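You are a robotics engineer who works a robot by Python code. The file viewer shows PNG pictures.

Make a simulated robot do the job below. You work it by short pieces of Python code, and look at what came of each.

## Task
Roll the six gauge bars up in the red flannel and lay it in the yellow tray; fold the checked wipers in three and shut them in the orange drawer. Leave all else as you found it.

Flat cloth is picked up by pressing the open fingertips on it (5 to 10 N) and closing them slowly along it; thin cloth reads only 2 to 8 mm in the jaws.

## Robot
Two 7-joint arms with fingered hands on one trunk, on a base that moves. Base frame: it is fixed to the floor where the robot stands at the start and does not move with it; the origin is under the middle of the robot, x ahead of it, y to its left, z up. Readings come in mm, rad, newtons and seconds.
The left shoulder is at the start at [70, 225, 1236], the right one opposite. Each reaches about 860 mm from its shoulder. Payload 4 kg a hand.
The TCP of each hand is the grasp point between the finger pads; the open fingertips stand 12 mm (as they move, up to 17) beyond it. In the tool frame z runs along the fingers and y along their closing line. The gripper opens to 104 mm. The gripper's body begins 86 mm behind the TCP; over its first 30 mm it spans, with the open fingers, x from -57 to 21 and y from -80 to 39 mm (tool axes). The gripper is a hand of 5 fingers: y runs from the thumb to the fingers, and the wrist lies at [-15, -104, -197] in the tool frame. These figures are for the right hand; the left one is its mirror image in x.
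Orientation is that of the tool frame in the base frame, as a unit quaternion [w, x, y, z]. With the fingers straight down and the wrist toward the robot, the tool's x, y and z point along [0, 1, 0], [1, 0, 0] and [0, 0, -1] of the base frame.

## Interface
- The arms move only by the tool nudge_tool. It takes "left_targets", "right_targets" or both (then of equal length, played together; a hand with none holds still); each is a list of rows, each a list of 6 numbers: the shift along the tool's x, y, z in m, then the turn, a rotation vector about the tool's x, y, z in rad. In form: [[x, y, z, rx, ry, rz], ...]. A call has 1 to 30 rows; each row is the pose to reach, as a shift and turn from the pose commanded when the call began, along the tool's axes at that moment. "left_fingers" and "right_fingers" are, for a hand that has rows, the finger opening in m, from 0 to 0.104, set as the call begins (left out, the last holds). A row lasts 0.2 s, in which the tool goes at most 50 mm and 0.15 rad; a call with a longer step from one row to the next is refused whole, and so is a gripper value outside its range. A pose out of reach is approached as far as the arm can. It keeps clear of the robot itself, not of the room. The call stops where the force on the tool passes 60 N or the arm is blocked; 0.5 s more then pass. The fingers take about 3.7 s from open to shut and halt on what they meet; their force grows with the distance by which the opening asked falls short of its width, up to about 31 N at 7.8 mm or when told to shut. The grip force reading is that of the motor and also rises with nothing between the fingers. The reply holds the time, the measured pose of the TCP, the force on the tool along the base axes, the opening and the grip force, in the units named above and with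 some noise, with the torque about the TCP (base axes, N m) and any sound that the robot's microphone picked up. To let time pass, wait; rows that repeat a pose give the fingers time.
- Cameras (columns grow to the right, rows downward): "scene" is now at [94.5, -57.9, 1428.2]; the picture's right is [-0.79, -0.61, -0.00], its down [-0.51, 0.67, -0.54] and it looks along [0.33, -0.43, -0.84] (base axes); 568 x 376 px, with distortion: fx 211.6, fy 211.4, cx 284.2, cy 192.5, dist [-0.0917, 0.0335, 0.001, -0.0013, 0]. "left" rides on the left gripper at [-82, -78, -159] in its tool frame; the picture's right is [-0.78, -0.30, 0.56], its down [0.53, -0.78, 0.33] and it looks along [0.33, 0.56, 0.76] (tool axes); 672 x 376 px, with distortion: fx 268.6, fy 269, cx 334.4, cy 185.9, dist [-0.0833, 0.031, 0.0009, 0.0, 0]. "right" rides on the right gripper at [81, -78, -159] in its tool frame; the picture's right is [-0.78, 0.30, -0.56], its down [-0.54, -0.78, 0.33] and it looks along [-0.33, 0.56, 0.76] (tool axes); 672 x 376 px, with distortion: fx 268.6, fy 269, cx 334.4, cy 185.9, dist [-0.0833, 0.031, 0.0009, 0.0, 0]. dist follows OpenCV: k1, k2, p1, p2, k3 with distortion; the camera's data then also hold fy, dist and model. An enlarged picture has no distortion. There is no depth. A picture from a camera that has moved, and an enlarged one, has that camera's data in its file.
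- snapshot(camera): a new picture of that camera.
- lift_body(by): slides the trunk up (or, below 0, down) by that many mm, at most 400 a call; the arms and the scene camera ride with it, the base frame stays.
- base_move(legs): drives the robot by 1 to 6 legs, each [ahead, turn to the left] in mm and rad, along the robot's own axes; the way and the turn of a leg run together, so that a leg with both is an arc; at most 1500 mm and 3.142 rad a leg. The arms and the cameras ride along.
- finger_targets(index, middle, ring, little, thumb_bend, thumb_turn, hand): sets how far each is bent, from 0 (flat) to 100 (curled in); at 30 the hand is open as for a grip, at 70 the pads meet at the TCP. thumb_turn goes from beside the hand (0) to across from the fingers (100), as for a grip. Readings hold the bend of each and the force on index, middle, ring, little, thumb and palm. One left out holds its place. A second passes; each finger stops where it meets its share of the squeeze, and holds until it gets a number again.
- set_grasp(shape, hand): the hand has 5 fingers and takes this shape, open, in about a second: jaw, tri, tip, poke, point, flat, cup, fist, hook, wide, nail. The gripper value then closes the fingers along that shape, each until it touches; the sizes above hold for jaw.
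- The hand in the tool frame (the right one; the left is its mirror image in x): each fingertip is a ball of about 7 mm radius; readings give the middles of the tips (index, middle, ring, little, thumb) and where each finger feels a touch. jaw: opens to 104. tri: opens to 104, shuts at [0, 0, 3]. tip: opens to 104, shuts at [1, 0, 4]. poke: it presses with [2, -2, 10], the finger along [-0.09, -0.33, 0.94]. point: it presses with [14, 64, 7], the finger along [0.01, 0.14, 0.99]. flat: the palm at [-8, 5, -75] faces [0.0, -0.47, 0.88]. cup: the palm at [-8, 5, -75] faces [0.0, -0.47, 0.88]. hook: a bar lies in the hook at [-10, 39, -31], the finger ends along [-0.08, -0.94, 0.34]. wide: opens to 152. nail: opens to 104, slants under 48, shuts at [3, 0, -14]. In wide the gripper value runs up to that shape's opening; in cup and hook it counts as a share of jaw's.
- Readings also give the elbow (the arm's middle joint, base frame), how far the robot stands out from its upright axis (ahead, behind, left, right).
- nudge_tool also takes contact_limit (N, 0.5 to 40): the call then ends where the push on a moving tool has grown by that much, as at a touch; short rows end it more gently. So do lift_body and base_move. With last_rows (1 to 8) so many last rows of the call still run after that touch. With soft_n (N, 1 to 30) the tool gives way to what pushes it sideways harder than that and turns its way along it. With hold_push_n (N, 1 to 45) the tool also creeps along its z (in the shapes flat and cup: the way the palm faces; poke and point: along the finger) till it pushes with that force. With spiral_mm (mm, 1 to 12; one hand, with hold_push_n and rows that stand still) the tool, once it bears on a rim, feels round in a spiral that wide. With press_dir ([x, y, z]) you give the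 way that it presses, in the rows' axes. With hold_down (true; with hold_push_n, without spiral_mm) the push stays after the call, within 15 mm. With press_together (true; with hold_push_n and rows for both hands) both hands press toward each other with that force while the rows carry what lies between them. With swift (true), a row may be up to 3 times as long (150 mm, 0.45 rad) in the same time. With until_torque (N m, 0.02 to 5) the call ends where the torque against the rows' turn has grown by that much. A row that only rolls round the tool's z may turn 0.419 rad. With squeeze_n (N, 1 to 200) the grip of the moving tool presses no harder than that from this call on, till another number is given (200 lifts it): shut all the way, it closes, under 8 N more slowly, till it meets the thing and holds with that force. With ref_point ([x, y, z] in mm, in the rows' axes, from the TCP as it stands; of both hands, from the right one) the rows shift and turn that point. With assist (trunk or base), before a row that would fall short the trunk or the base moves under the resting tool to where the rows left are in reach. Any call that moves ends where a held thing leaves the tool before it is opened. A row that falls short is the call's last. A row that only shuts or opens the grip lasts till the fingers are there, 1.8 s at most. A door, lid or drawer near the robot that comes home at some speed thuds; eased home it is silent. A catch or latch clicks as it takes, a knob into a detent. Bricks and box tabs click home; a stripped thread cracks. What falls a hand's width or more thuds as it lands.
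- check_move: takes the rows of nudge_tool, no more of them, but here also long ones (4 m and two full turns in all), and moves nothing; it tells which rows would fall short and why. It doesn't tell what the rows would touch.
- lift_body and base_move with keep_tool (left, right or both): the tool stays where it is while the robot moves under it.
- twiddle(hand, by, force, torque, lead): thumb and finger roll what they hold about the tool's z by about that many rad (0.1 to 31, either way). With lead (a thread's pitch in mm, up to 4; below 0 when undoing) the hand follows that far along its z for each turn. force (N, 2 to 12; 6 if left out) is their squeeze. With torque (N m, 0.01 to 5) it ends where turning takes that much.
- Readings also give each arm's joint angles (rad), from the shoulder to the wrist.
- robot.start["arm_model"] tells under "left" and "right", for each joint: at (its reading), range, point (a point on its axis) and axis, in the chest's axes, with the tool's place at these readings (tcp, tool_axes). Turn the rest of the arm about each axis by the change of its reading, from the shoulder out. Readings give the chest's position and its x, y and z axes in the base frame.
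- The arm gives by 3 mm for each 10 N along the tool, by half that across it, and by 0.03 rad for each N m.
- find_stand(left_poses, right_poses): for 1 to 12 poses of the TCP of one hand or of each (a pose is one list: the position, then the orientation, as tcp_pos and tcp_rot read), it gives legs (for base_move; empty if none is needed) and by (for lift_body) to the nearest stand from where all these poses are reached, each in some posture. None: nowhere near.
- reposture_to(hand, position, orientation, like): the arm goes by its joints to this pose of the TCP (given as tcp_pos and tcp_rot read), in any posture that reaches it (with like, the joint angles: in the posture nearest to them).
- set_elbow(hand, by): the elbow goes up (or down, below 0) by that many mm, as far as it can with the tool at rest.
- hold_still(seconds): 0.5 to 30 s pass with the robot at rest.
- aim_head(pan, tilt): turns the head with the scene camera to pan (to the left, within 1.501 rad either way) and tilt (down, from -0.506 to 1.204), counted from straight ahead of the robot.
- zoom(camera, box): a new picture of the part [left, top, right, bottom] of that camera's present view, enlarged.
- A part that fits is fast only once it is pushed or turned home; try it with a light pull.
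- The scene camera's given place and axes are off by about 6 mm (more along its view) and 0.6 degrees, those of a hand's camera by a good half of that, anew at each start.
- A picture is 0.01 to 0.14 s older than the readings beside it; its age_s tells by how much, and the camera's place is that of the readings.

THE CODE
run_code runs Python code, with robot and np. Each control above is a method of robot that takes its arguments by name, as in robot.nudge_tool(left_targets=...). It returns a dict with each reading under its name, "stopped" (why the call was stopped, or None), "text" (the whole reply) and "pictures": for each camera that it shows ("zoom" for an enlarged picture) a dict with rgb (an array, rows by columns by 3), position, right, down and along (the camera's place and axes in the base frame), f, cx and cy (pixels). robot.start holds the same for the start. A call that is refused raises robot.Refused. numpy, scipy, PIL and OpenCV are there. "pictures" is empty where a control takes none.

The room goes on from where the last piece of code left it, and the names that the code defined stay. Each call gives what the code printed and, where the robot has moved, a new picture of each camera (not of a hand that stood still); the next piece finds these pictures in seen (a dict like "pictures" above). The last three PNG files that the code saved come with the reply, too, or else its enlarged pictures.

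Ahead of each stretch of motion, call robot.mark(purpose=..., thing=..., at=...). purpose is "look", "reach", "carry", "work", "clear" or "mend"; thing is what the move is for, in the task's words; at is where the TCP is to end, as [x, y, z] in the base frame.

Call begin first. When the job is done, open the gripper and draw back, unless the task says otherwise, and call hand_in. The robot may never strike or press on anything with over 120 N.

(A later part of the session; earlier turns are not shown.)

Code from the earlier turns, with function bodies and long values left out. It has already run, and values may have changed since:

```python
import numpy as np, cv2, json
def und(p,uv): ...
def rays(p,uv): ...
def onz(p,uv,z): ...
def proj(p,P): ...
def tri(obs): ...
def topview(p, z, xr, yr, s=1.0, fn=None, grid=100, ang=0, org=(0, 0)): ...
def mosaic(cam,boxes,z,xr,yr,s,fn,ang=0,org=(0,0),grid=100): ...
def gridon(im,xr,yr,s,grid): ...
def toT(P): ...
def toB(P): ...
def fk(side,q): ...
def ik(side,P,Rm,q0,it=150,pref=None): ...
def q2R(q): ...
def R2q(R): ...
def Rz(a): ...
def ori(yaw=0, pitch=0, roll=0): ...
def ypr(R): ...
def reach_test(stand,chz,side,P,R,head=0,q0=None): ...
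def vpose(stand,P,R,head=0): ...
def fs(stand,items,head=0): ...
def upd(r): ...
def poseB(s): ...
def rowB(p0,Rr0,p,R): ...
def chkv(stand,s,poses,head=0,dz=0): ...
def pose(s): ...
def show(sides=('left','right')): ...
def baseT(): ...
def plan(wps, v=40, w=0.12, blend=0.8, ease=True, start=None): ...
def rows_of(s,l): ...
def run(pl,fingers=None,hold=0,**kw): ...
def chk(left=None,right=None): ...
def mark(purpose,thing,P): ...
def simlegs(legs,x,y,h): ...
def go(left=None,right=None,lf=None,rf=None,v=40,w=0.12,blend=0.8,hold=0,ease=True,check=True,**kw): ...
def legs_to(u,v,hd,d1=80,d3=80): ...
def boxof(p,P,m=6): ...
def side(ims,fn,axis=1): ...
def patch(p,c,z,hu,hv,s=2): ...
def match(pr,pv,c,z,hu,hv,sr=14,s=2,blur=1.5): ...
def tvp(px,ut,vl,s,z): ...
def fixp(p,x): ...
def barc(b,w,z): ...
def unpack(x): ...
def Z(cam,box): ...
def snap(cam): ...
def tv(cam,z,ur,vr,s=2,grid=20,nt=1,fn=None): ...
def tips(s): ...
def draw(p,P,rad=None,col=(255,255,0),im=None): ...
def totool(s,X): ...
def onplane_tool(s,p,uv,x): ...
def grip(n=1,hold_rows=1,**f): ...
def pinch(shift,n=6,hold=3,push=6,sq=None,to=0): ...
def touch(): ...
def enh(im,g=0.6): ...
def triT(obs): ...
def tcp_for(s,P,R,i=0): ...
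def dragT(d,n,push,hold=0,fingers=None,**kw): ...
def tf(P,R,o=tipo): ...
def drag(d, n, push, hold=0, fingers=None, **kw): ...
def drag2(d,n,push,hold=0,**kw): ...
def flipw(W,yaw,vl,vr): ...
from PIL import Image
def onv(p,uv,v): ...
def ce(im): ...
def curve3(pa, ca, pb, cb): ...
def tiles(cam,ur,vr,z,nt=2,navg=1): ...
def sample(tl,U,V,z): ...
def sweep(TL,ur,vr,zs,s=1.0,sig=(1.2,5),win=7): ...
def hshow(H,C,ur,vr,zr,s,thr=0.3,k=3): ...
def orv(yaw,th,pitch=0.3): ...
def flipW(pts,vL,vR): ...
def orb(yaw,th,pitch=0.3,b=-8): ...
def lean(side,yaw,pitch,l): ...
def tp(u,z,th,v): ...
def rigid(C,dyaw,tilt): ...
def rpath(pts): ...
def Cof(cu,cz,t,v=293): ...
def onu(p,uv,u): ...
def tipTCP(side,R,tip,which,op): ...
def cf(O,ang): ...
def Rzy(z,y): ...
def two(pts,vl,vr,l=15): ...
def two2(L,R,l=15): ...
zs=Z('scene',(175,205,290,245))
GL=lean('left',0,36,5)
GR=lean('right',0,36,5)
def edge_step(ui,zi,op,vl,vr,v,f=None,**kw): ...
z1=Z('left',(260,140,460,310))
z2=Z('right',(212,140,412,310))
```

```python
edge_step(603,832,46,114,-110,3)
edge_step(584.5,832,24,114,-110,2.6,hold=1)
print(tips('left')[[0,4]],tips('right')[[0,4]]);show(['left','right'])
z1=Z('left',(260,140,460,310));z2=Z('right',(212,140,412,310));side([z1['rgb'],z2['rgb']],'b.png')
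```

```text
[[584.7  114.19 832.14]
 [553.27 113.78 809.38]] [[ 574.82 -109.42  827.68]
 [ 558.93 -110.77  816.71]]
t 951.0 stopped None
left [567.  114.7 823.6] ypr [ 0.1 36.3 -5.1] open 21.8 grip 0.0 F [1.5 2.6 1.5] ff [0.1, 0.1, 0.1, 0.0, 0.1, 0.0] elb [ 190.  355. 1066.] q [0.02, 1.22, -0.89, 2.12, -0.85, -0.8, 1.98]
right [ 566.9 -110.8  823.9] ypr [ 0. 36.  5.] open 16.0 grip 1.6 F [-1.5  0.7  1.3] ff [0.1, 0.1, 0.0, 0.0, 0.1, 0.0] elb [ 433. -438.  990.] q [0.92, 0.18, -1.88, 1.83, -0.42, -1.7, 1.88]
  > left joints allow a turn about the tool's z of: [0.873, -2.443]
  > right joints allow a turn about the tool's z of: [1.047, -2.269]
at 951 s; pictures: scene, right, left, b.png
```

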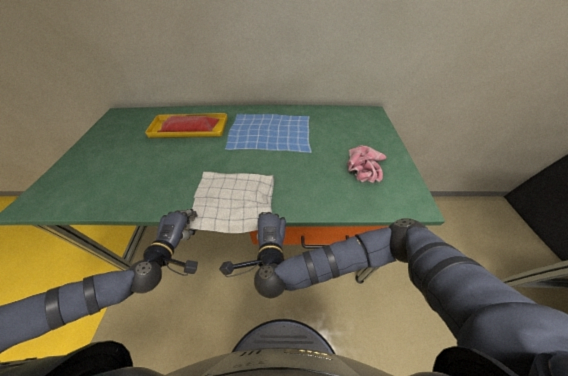

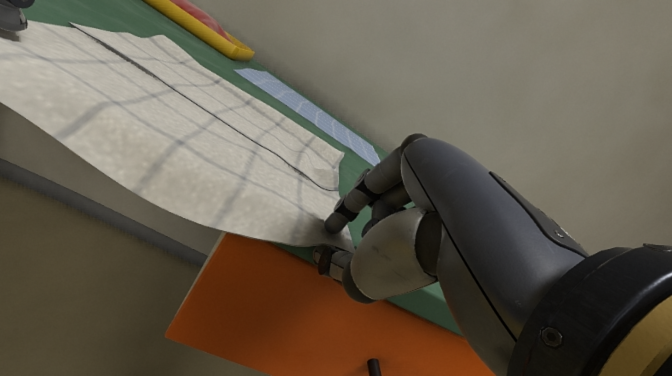

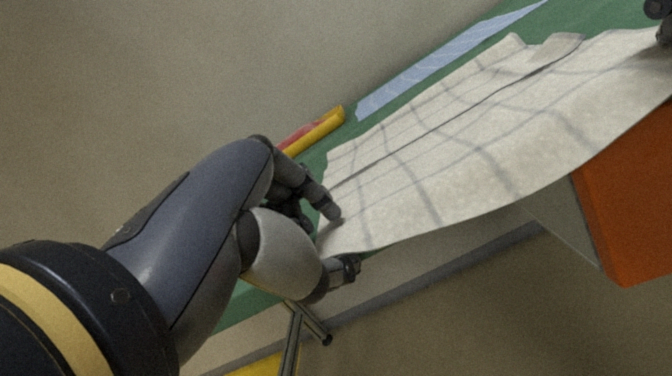

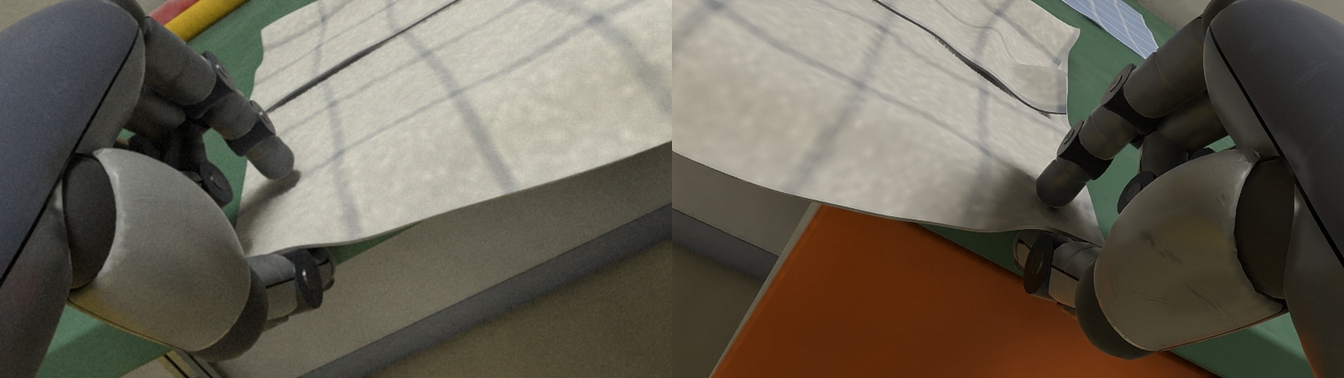

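```python
edge_step(564,832,0,114,-110,2.6,hold=3,squeeze_n=14)
print(tips('left')[[0,4]],tips('right')[[0,4]]);show(['left','right'])
z1=Z('left',(260,140,460,310));z2=Z('right',(212,140,412,310));side([z1['rgb'],z2['rgb']],'b.png')
im=tv('scene',826,(520,840),(-180,200),2.4,20,3,'a.png')
```

```text
[[560.01 112.02 829.1 ]
 [552.35 113.99 823.13]] [[ 556.73 -100.31  829.16]
 [ 553.55 -112.63  827.75]]
t 954.0 stopped None
left [555.6 114.3 830.9] ypr [ 0.  35.7 -5. ] open 0.0 grip 14.5 F [2.8 1.3 0.6] ff [0.1, 0.0, 0.1, 0.0, 0.0, 0.0] elb [ 187.  361. 1077.] q [0.0, 1.25, -0.89, 2.17, -0.84, -0.82, 1.99]
right [ 556.1 -109.6  829.9] ypr [ 0. 36.  5.] open 5.1 grip 14.2 F [0.1 0.1 0.7] ff [0.0, 0.0, 0.0, 0.0, 0.0, 0.0] elb [ 424. -441.  980.] q [0.87, 0.19, -1.85, 1.87, -0.46, -1.72, 1.82]
  > left joints allow a turn about the tool's z of: [0.873, -2.443]
  > right joints allow a turn about the tool's z of: [1.047, -2.269]
at 955 s; pictures: scene, right, left, b.png, a.png
```

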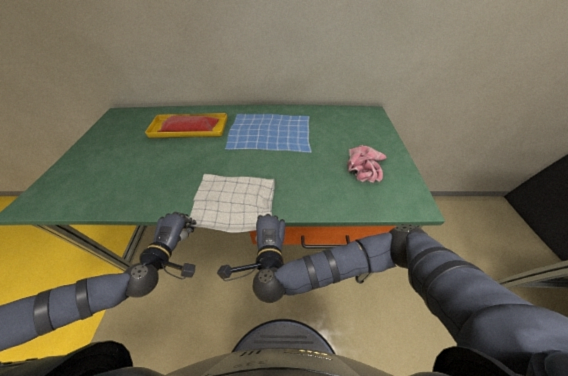

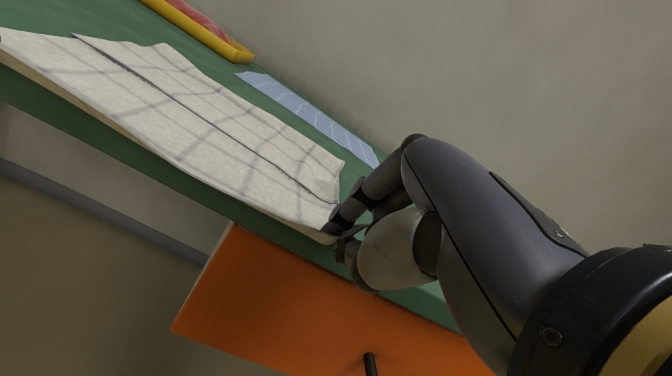

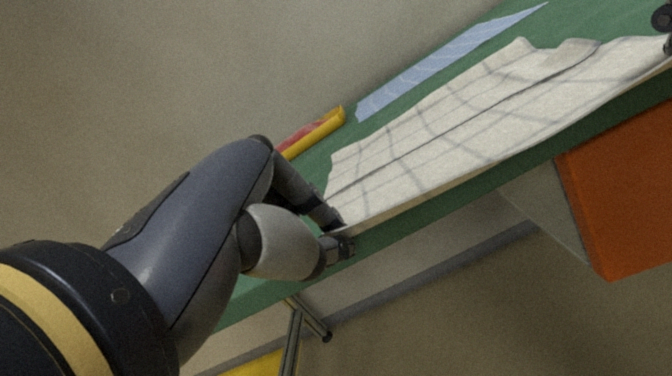

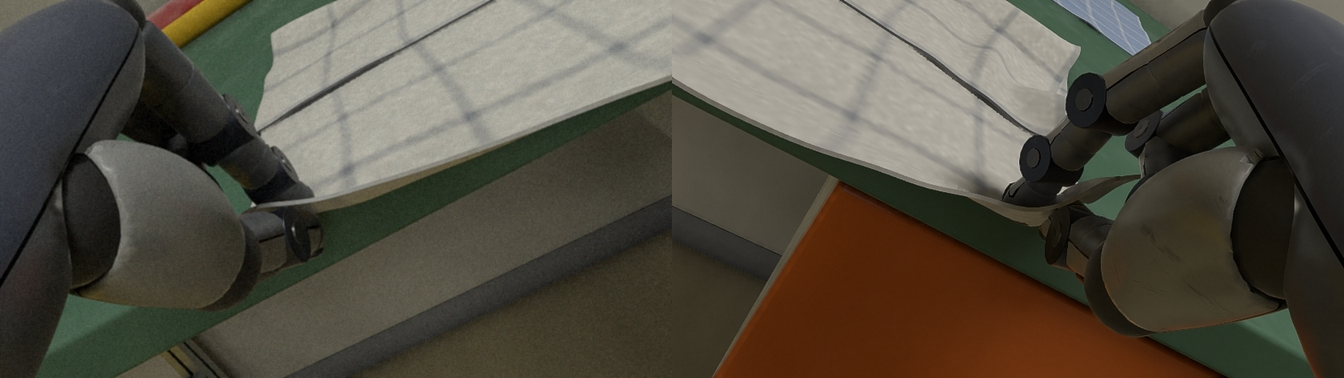

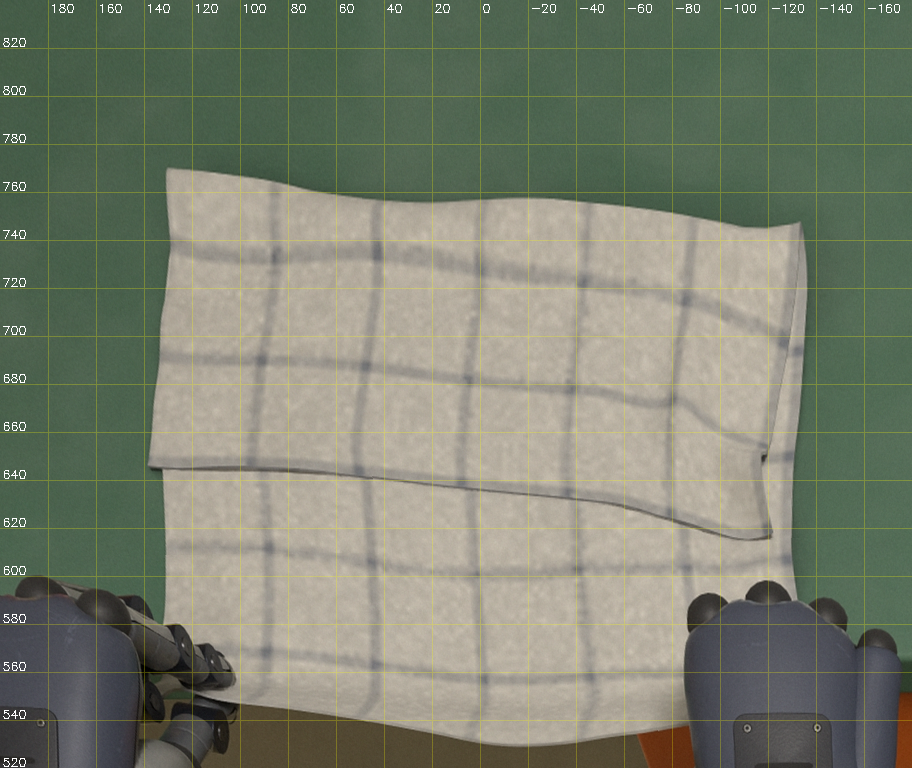

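```python
a=two2([(580,112,30,24),(643,111,86,0),(688,109,54,-22),(726,108,21,-38)],[(572,-109,24,24),(621,-110,75,0),(660,-112,49,-22),(694,-113,21,-38)],l=6)
mark('work','fold the white wiper',(726,108,848))
go(**a,v=12,w=0.09,blend=0.5,hold=1);show(['left','right'])
im=tv('scene',828,(520,840),(-180,200),2.4,20,3,'a.png')
z1=Z('left',(200,100,672,376));z2=Z('right',(0,50,420,376));side([z1['rgb'],z2['rgb']],'b.png')
```

```text
t 959.3 stopped None
left [725.7 107.9 848.7] ypr [  0.1 -38.1  -5.9] open 0.0 grip 13.7 F [ 0.5 -1.4  0.1] ff [0.0, 0.1, 0.1, 0.1, 0.1, 0.0] elb [ 457.  188. 1088.] q [1.18, 0.48, -1.06, 0.76, 1.19, -1.53, 0.26]
right [ 693.9 -112.4  848.5] ypr [  0.2 -38.1   5.9] open 3.5 grip 14.3 F [-0.2  1.7  0. ] ff [0.1, 0.0, 0.1, 0.0, 0.0, 0.0] elb [ 484. -332. 1094.] q [1.23, -0.14, -1.21, 0.6, 1.12, -1.47, 0.75]
  > left joints allow a turn about the tool's z of: [0.524, -0.873]
  > right joints allow a turn about the tool's z of: [0.175, -0.873]
at 960 s; pictures: scene, right, left, a.png, b.png
```

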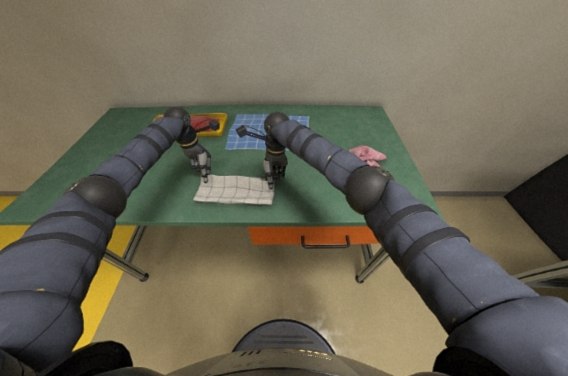

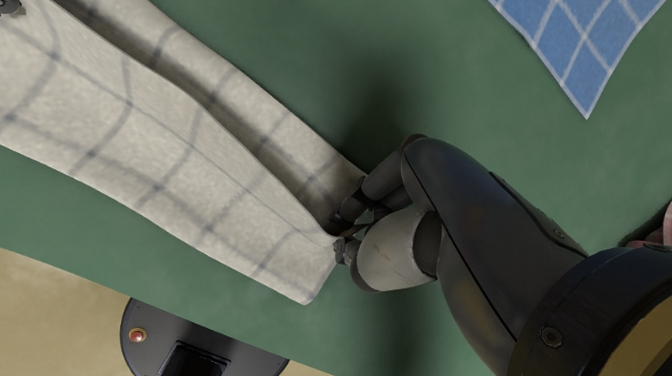

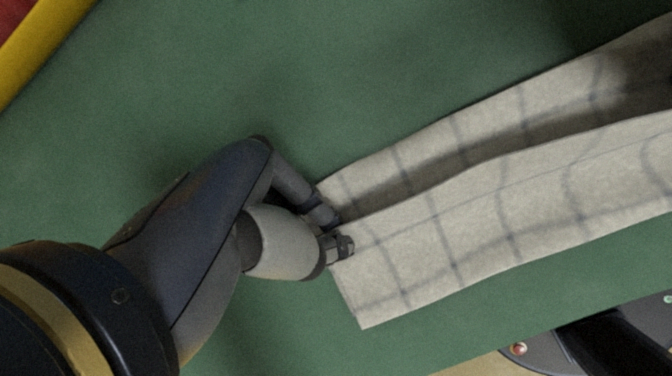

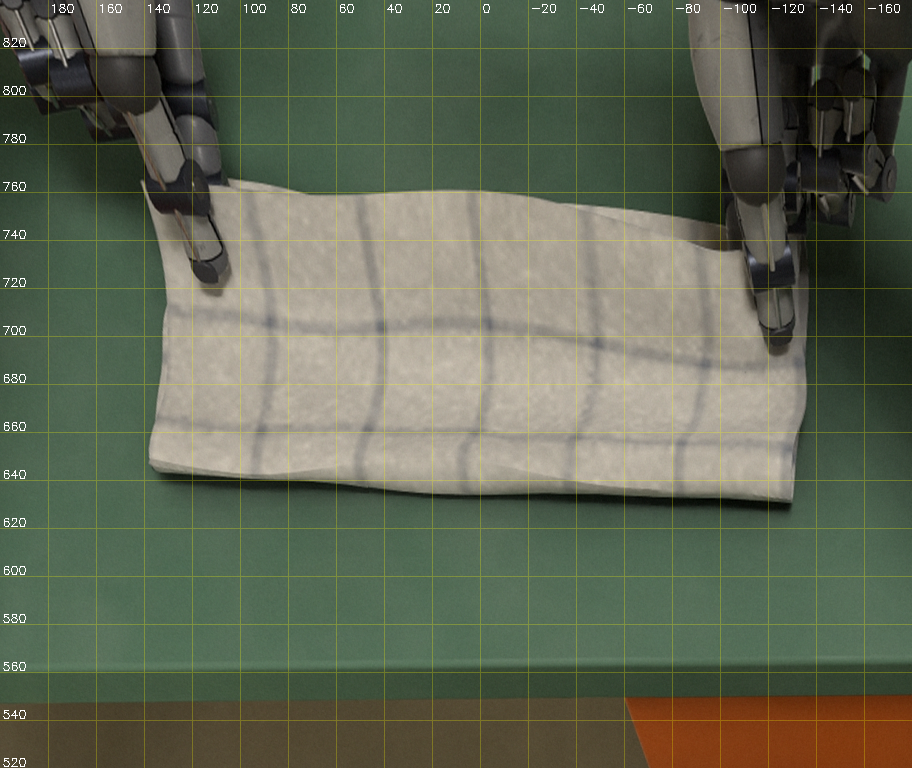

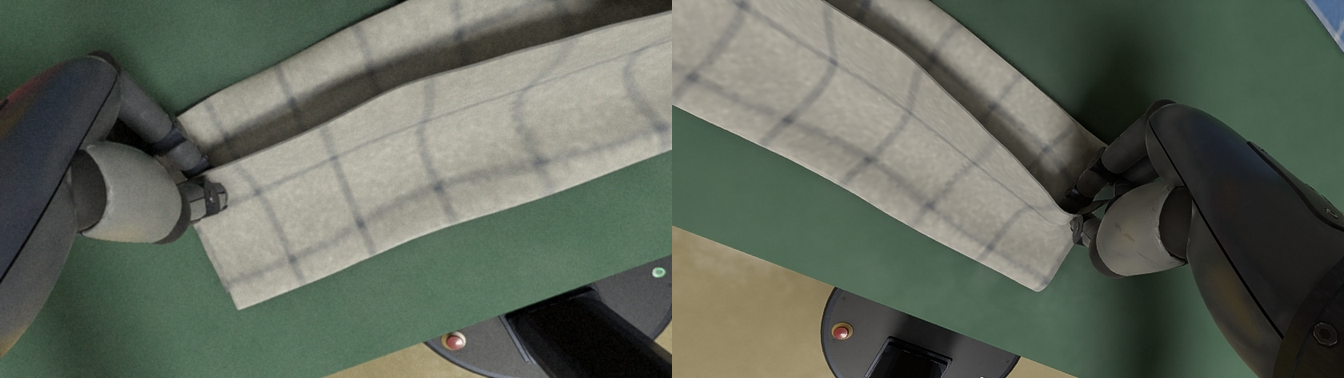

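```python
mark('clear','white wiper',(700,165,900))
go(**two2([(729,108,21,-38)],[(697,-113,21,-38)],l=6),lf=16,rf=18,v=1.2,hold=1)
go(**two2([(738,160,24,-34),(700,175,75,-10)],[(706,-165,24,-34),(640,-220,80,-5)],l=6),v=[10,18],hold=1);show(['left','right'])
im=tv('scene',828,(560,840),(-180,200),2.4,20,3,'a.png')
z1=Z('left',(300,60,672,330));z2=Z('right',(0,60,372,330));side([z1['rgb'],z2['rgb']],'b.png')
```

```text
t 964.6 stopped None
left [700.4 175.  901.6] ypr [ -0.3 -10.1  -6.2] open 17.2 grip 0.1 F [ 1.4  0.3 -0.3] ff [0.1, 0.1, 0.0, 0.0, 0.0, 0.0] elb [ 341.  319. 1094.] q [0.96, 0.99, -0.95, 1.52, 1.14, -1.18, 0.47]
right [ 639.8 -219.6  906.8] ypr [ 0.1 -5.2  6.1] open 17.9 grip 0.0 F [-2.5  0.8 -0.7] ff [0.0, 0.0, 0.0, 0.1, 0.0, 0.1] elb [ 456. -551. 1108.] q [1.26, 0.54, -1.47, 1.87, 0.78, -1.37, 1.4]
  > left joints allow a turn about the tool's z of: [1.571, -2.269]
  > right joints allow a turn about the tool's z of: [2.094, -3.665]
at 965 s; pictures: scene, right, left, a.png, b.png
```

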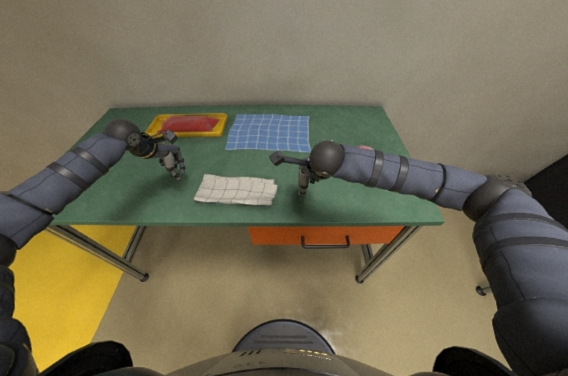

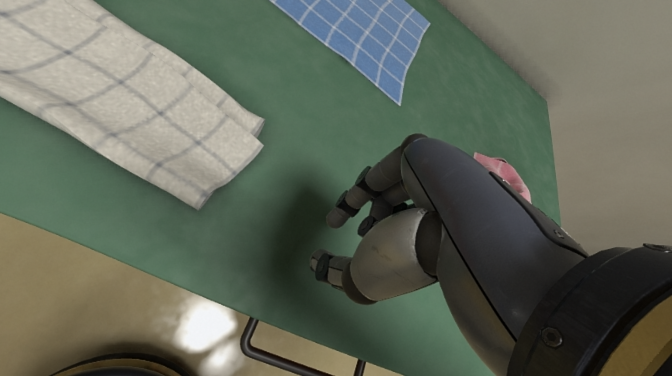

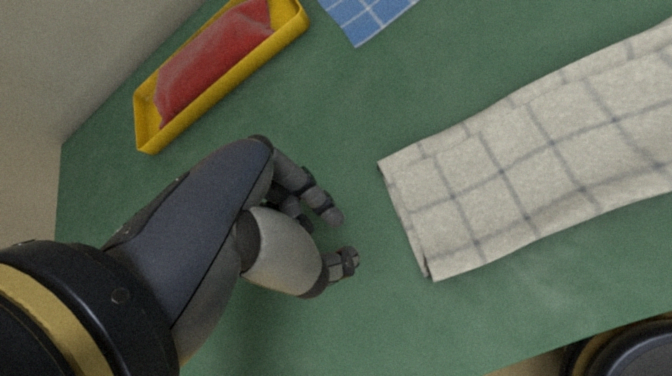

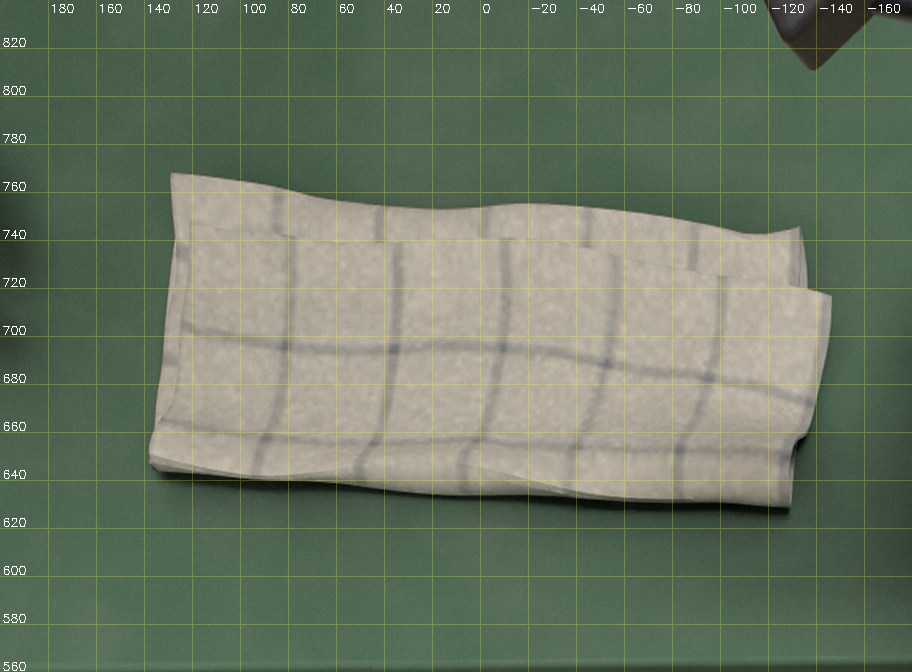

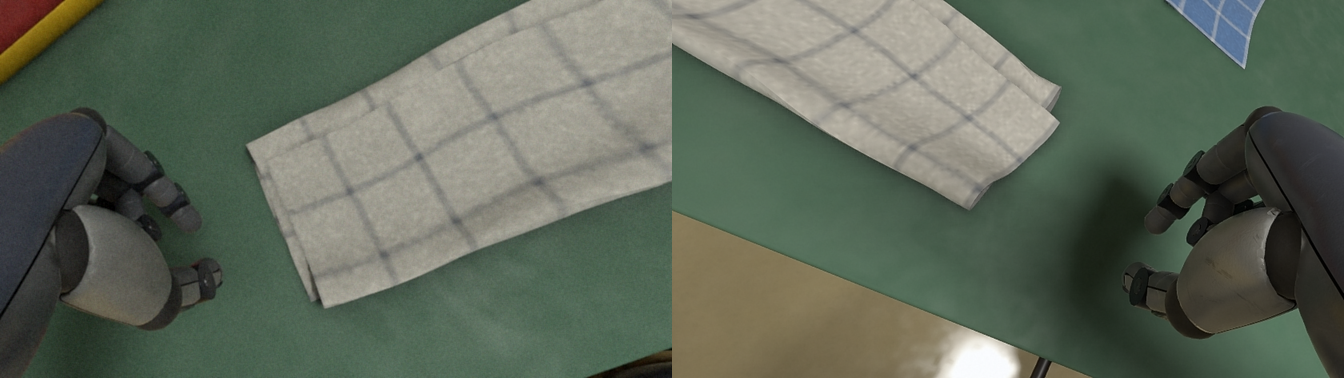

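```python
zs=Z('scene',(240,215,410,255));Image.fromarray(zs['rgb']).resize((1136,754),Image.LANCZOS).save('a.png')
zr=Z('right',(220,290,400,376));Image.fromarray(zr['rgb']).resize((1344,756),Image.LANCZOS).save('b.png')
print(robot.hold_still(seconds=0.5)['text'])
```

```text
time: 965.1
left_tcp_pos: [711.6, -121.3, 901.8]
left_tcp_rot: [-0.044, 0.832, 0.546, -0.094]
left_force: [1.2, -0.6, -0.4]
left_mean force: [1.28, -0.38, -0.35]
left_wrist_torque: [0.17, 0.13, -0.04]
left_opening: 17.2
left_grasp_force: 0.1
left_shape: tip
left_bend: [63.0, 93.0, 95.0, 96.0, 63.0, 100.0]
left_finger forces: [0.0, 0.0, 0.0, 0.0, 0.0, 0.0]
left_fingertips: [[-0.8, 15.2, 4.2], [8.2, -4.5, -47.1], [24.8, -7.2, -55.3], [35.9, -8.3, -62.0], [-0.1, -16.0, 2.9]]
left_joint angles: [0.963, 0.991, -0.948, 1.524, 1.138, -1.18, 0.473]
left_elbow: [440.0, 155.0, 1094.0]
right_tcp_pos: [497.1, -458.5, 906.7]
right_tcp_rot: [-0.068, 0.836, 0.543, 0.02]
right_force: [-1.9, 1.7, -0.9]
right_mean force: [-1.94, 1.59, -0.93]
right_wrist_torque: [-0.22, -0.42, -0.27]
right_opening: 17.9
right_grasp_force: 0.1
right_shape: tip
right_bend: [62.0, 93.0, 95.0, 96.0, 63.0, 100.0]
right_finger forces: [0.0, 0.1, 0.0, 0.0, 0.0, 0.0]
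right_fingertips: [[-0.4, 16.4, 3.8], [-9.1, -4.2, -48.0], [-24.5, -6.9, -55.3], [-36.9, -8.4, -62.6], [-0.2, -17.2, 2.8]]
right_joint angles: [1.26, 0.543, -1.466, 1.873, 0.78, -1.372, 1.401]
right_elbow: [196.0, -688.0, 1108.0]
trunk travel left (down, up): [-690.0, 250.0]
robot x, y, heading: [23.7, -198.5, -0.417]
stands out: [650.0, 270.0, 570.0, 440.0]
chest position: [27.3, -201.5, 1195.6]
chest axes: [[0.9167, -0.3997, -0.0003], [0.3997, 0.9167, -0.0001], [0.0003, 0.0, 1.0]]
head pan, tilt: [0.002, 0.902]
at 965 s; pictures: scene, a.png, b.png
```

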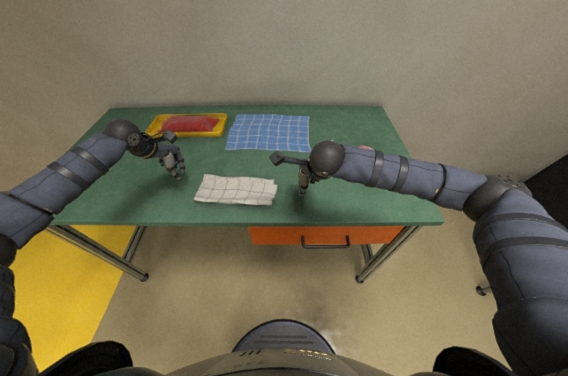

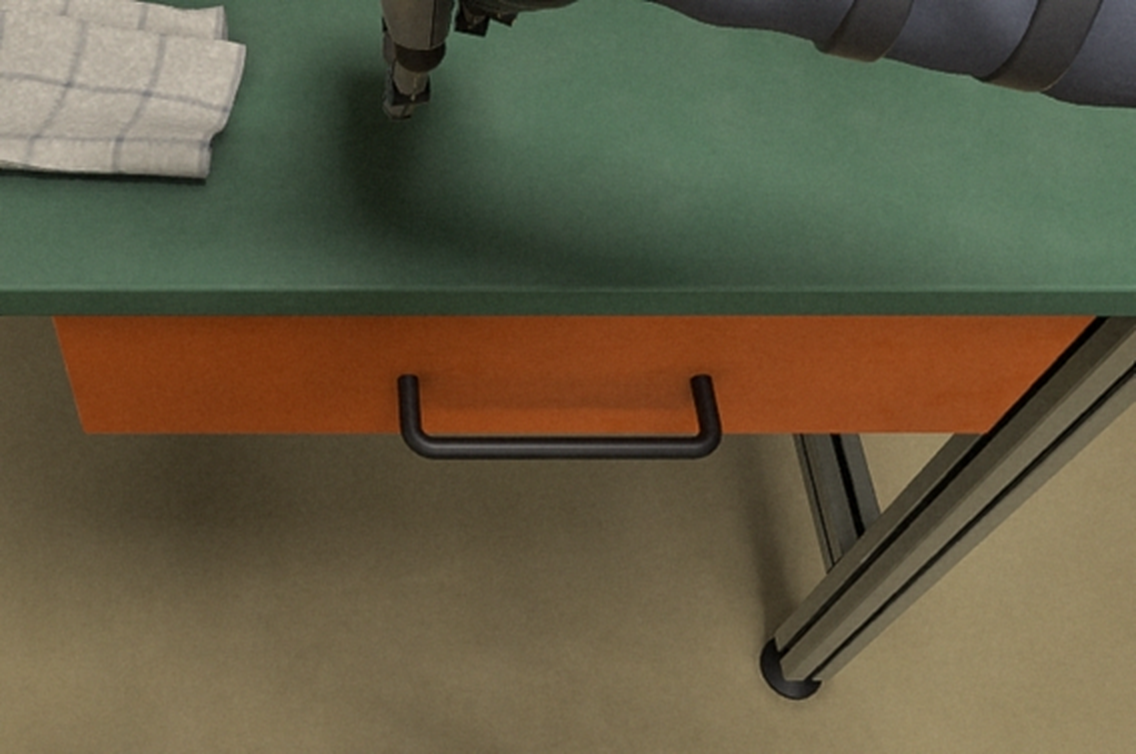

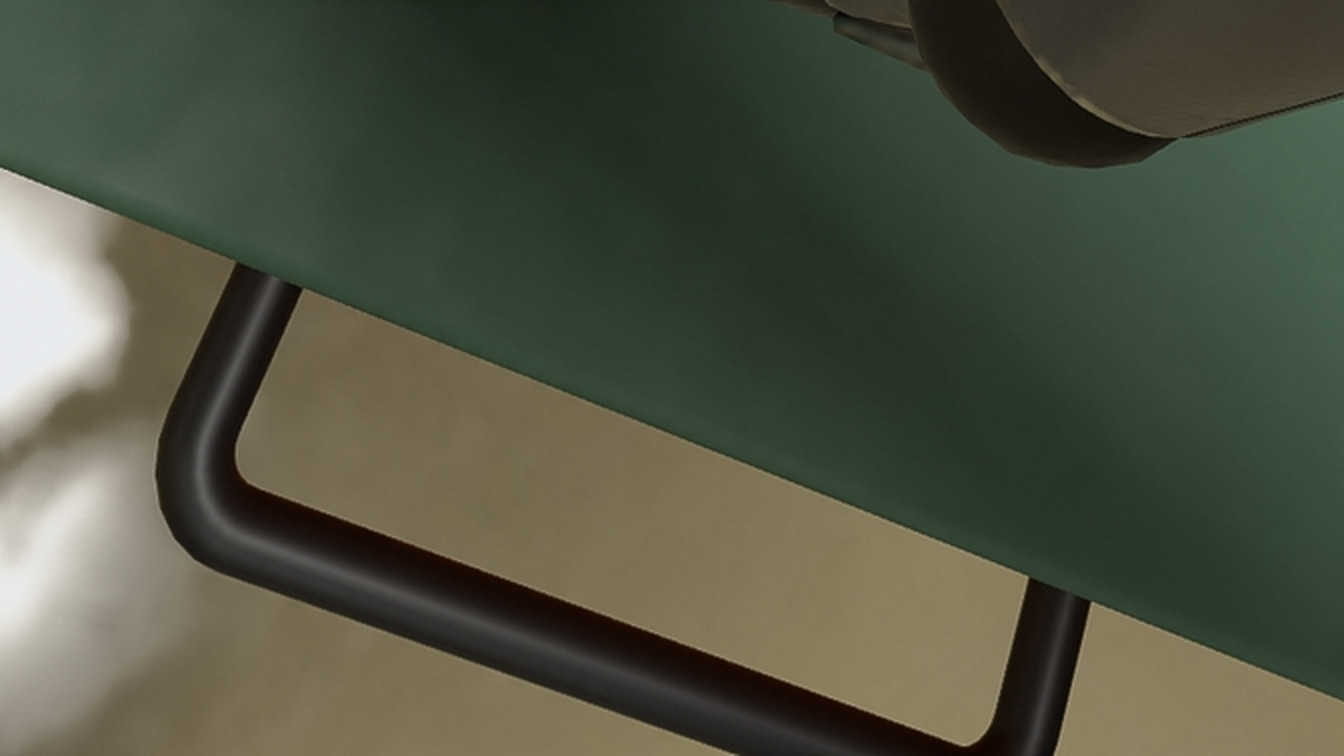

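```python
a=triT([(zs,np.array((416,441))/2),(zr,np.array((207,505))/2)]);b=triT([(zs,np.array((705,441))/2),(zr,np.array((1005,768))/2)]);print(a,b)
zb=(a[0][2]+b[0][2])/2
for p in [(407,381),(701,381),(560,436),(560,459),(560,447)]:
    print(p,toT(onz(zs,np.array([p])/2,zb)[0]).round(1))
for p in [(600,607),(575,690),(588,648)]:
    print(p,toT(onz(zr,np.array([p])/2,zb)[0]).round(1))
```

```text
(array([ 533.1, -238.4,  728.1]), array([0.3, 0.3])) (array([ 537.1, -390.8,  723.6]), array([0.9, 0.9]))
(407, 381) [ 568.2 -235.2  725.8]
(701, 381) [ 569.8 -393.3  725.8]
(560, 436) [ 537.5 -313.8  725.8]
(560, 459) [ 524.8 -312.4  725.8]
(560, 447) [ 531.4 -313.1  725.8]
(600, 607) [ 538.6 -307.2  725.8]
(575, 690) [ 527.  -308.   725.8]
(588, 648) [ 532.8 -307.6  725.8]
at 965 s; pictures: none, as the robot has not moved
```

```python
def hb(u,p,d=6,v=-302,l=0):
    R=lean('right',0,p,l);return (np.array([u,v,726.])+R[:,2]*d,R)
for p in [42,34]:
    chk(right=[((520,-290,860),ori(0,25,0)),hb(532.5,p,-45),hb(532.5,p),hb(490,p-10),hb(440,10),hb(400,0),hb(370,-10),hb(340,-15)])
```

```text
chk: every row is in reach
chk: every row is in reach
at 965 s; pictures: scene
```

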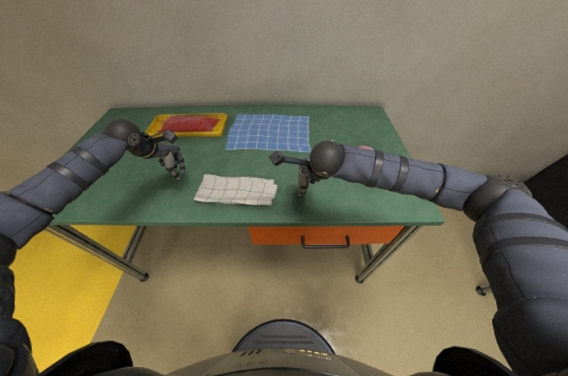

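```python
chk(right=[((520,-290,860),ori(0,25,0)),hb(532.5,38,-45),hb(532.5,38)]+[hb(u,30) for u in (490,460,430,400,370,340)])
```

```text
chk: every row is in reach
at 965 s; pictures: scene
```

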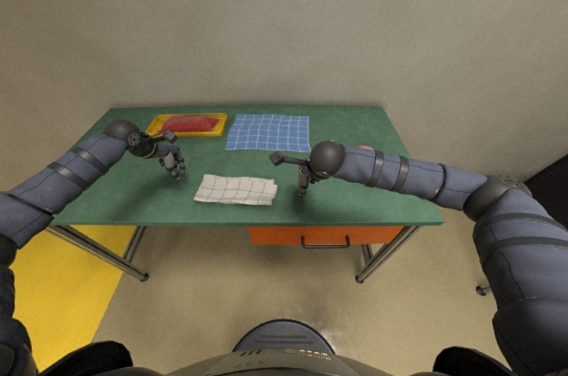

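```python
for l,v in [(0,-302),(12,-315),(22,-322)]:
    chk(right=[((520,-300,860),ori(0,25,l)),hb(532.5,38,-45,v,l),hb(532.5,38,6,v,l)]+[hb(u,32,6,v,l) for u in (480,430,380,340,310,280,257)])
```

```text
chk: every row is in reach
chk: every row is in reach
chk: every row is in reach
at 965 s; pictures: scene
```

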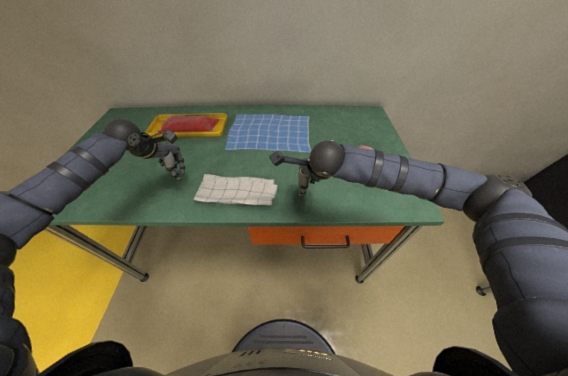

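```python
mark('reach','orange drawer handle',hb(532.5,38,6,-322,20)[0])
upd(robot.set_grasp(shape='jaw',hand='right'))
go(right=[((515,-320,880),ori(0,22,15)),hb(532.5,38,-70,-322,20),hb(532.5,38,-35,-322,20)],rf=30,v=[22,20,10],hold=2);show(['right']);print(tips('right'))
zr=Z('right',(200,110,480,330));Image.fromarray(zr['rgb']).resize((1344,756),Image.LANCZOS).save('b.png')
```

```text
t 970.4 stopped None
right [ 512.6 -334.3  752. ] ypr [-0.2 38.1 19.8] open 30.0 grip 0.0 F [-2.2  0.7  0.4] ff [0.0, 0.1, 0.0, 0.0, 0.0, 0.1] elb [ 275. -659. 1016.] q [0.52, 0.97, -1.76, 1.95, -1.17, -1.1, 2.4]
  > right joints allow a turn about the tool's z of: [3.142, -2.094]
[[ 531.45 -327.03  764.33]
 [ 534.54 -343.34  760.15]
 [ 535.69 -359.77  758.29]
 [ 534.09 -379.27  764.77]
 [ 495.67 -333.62  735.21]]
at 970 s; pictures: scene, right, b.png
```

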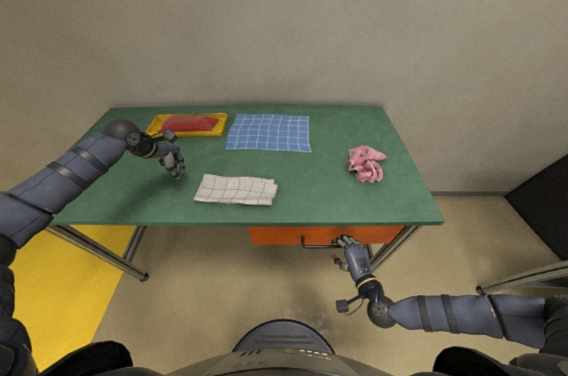

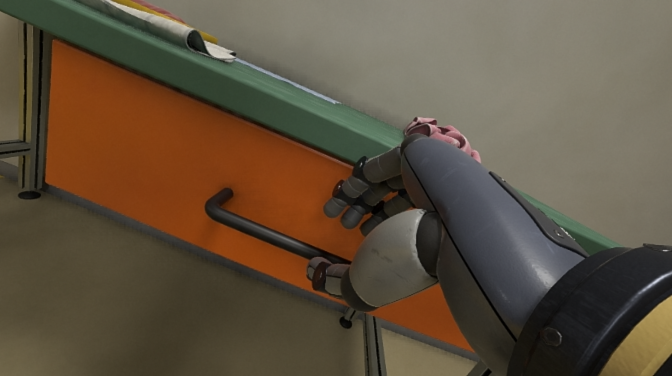

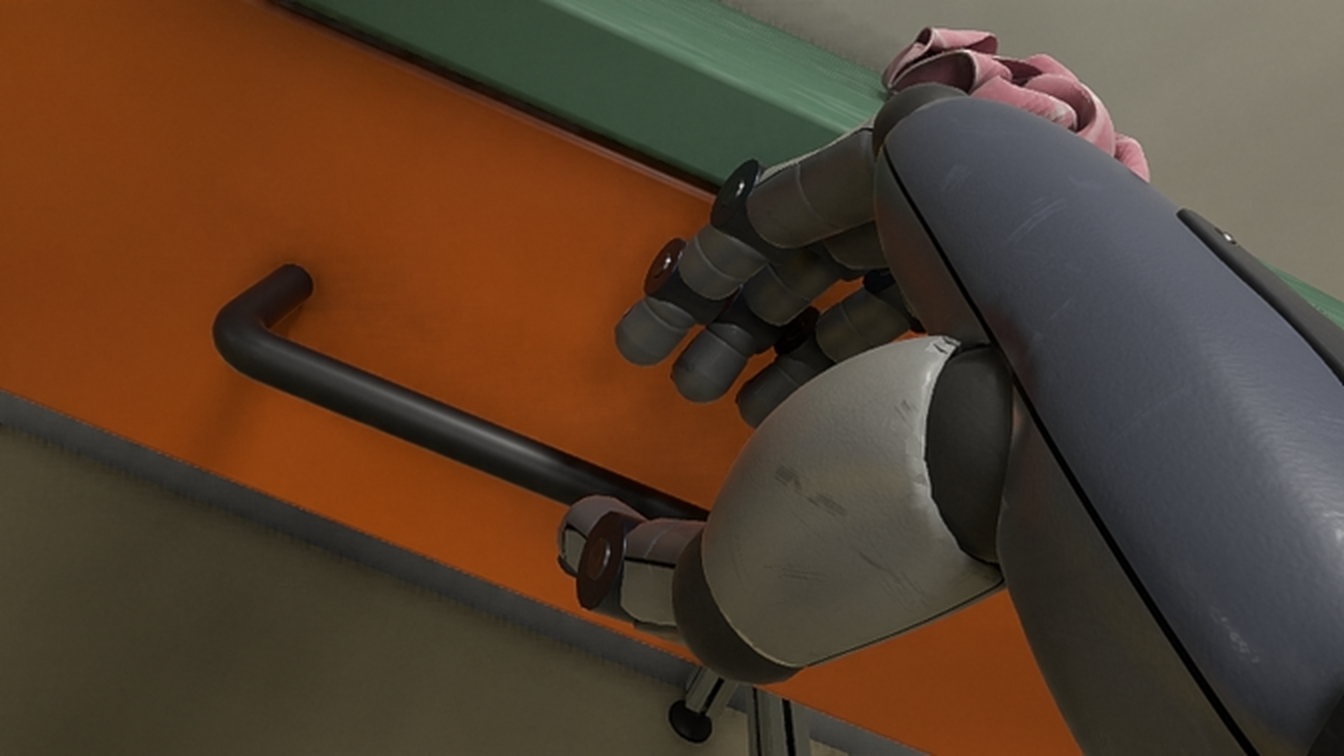

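```python
print(triT([(zs,np.array((416,441))/2),(zr,np.array((238,332))/2)]),triT([(zs,np.array((407,381))/2),(zr,np.array((293,283))/2)]))
go(right=[hb(532.5,38,6,-318,20)],v=8,contact_limit=10);show(['right'])
zr=Z('right',(200,110,480,330));Image.fromarray(zr['rgb']).save('b.png')
```

```text
(array([ 536.8, -238. ,  717.6]), array([1.4, 1.4])) (array([ 572.3, -235.2,  716.5]), array([0.9, 0.9]))
t 972.7 stopped None
right [ 536.5 -316.4  721.5] ypr [ 0.4 38.2 19.8] open 30.0 grip 0.0 F [-1.6  0.3  0.6] ff [0.0, 0.0, 0.1, 0.0, 0.0, 0.1] elb [ 293. -635.  995.] q [0.54, 0.86, -1.76, 1.8, -1.16, -1.07, 2.44]
  > right joints allow a turn about the tool's z of: [3.142, -2.269]
at 973 s; pictures: scene, right, b.png
```

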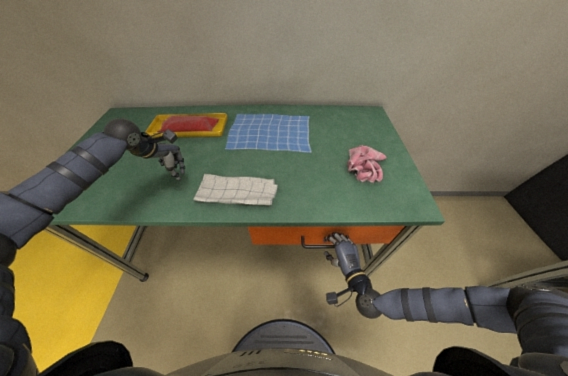

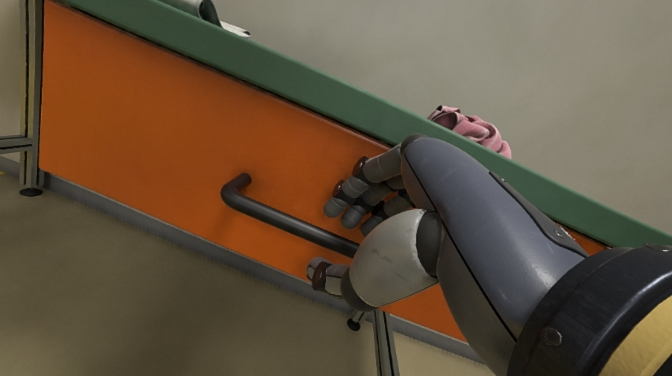

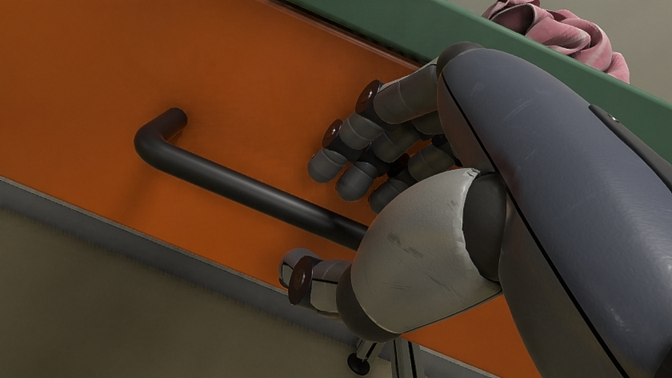

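```python
def hb(u,p,d=6,v=-318,l=20,z=718.5):
    R=lean('right',0,p,l);return (np.array([u,v,z])+R[:,2]*d,R)
go(right=[hb(535.5,38,6)],v=4,contact_limit=10)
grip(n=5,right=0,squeeze_n=25);show(['right'])
mark('work','pull the orange drawer open',hb(260,32)[0])
p0,R_=pose('right')
go(right=[(p0+[-30,0,0],R_)],v=5,contact_limit=25);show(['right'])
```

```text
t 976.5 stopped None
right [ 538.7 -314.8  709.2] ypr [ 0.3 37.4 20. ] open 2.7 grip 25.0 F [ 0.8  2.  -2.3] ff [9.9, 4.5, 1.5, 2.5, 19.5, 0.0] elb [ 294. -629.  990.] q [0.53, 0.83, -1.76, 1.76, -1.16, -1.06, 2.47]
  > right joints allow a turn about the tool's z of: [3.142, -2.269]
t 978.4 stopped None
right [ 509.8 -315.6  709.1] ypr [ 0.2 37.3 20. ] open 3.1 grip 25.1 F [ 1.6  0.7 -3. ] ff [9.6, 4.8, 2.0, 2.4, 19.5, 0.1] elb [ 280. -634.  988.] q [0.48, 0.85, -1.77, 1.8, -1.2, -1.11, 2.45]
  > right joints allow a turn about the tool's z of: [3.142, -2.443]
at 978 s; pictures: scene, right
```

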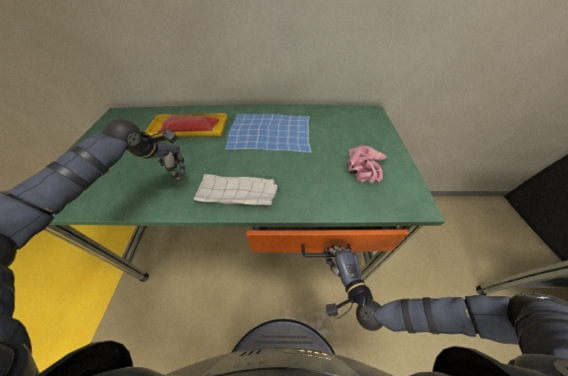

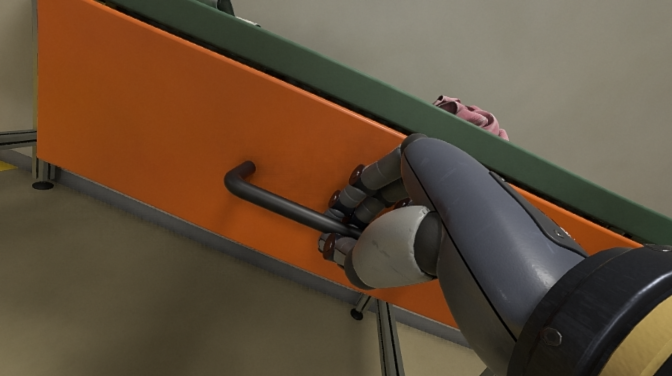

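```python
go(right=[(p0+[-170,0,1],R_)],v=14);show(['right'])
go(right=[(p0+[-275,0,1],R_)],v=5,contact_limit=10);show(['right'])
zs=Z('scene',(200,200,480,376));Image.fromarray(zs['rgb']).resize((1136,754),Image.LANCZOS).save('a.png')
```

```text
t 981.1 stopped None
right [ 368.8 -317.2  708.9] ypr [ 0.4 37.6 20. ] open 2.7 grip 24.9 F [ 0.9 -3.9 -3.6] ff [9.7, 2.8, 2.8, 3.6, 19.8, 0.0] elb [ 226. -641.  976.] q [0.25, 0.88, -1.89, 1.89, -1.43, -1.38, 2.41]
  > right joints allow a turn about the tool's z of: [3.316, -4.538]
t 986.2 stopped None
right [ 264.2 -316.9  708.4] ypr [-0.1 37.7 19.9] open 0.8 grip 24.8 F [ 2.4 -9.7 -7.3] ff [11.8, 0.0, 0.9, 1.0, 23.9, 0.0] elb [ 186. -629.  959.] q [0.07, 0.83, -2.0, 1.83, -1.58, -1.59, 2.39]
  > right joints allow a turn about the tool's z of: [3.491, -1.92]
at 986 s; pictures: scene, right, a.png
```

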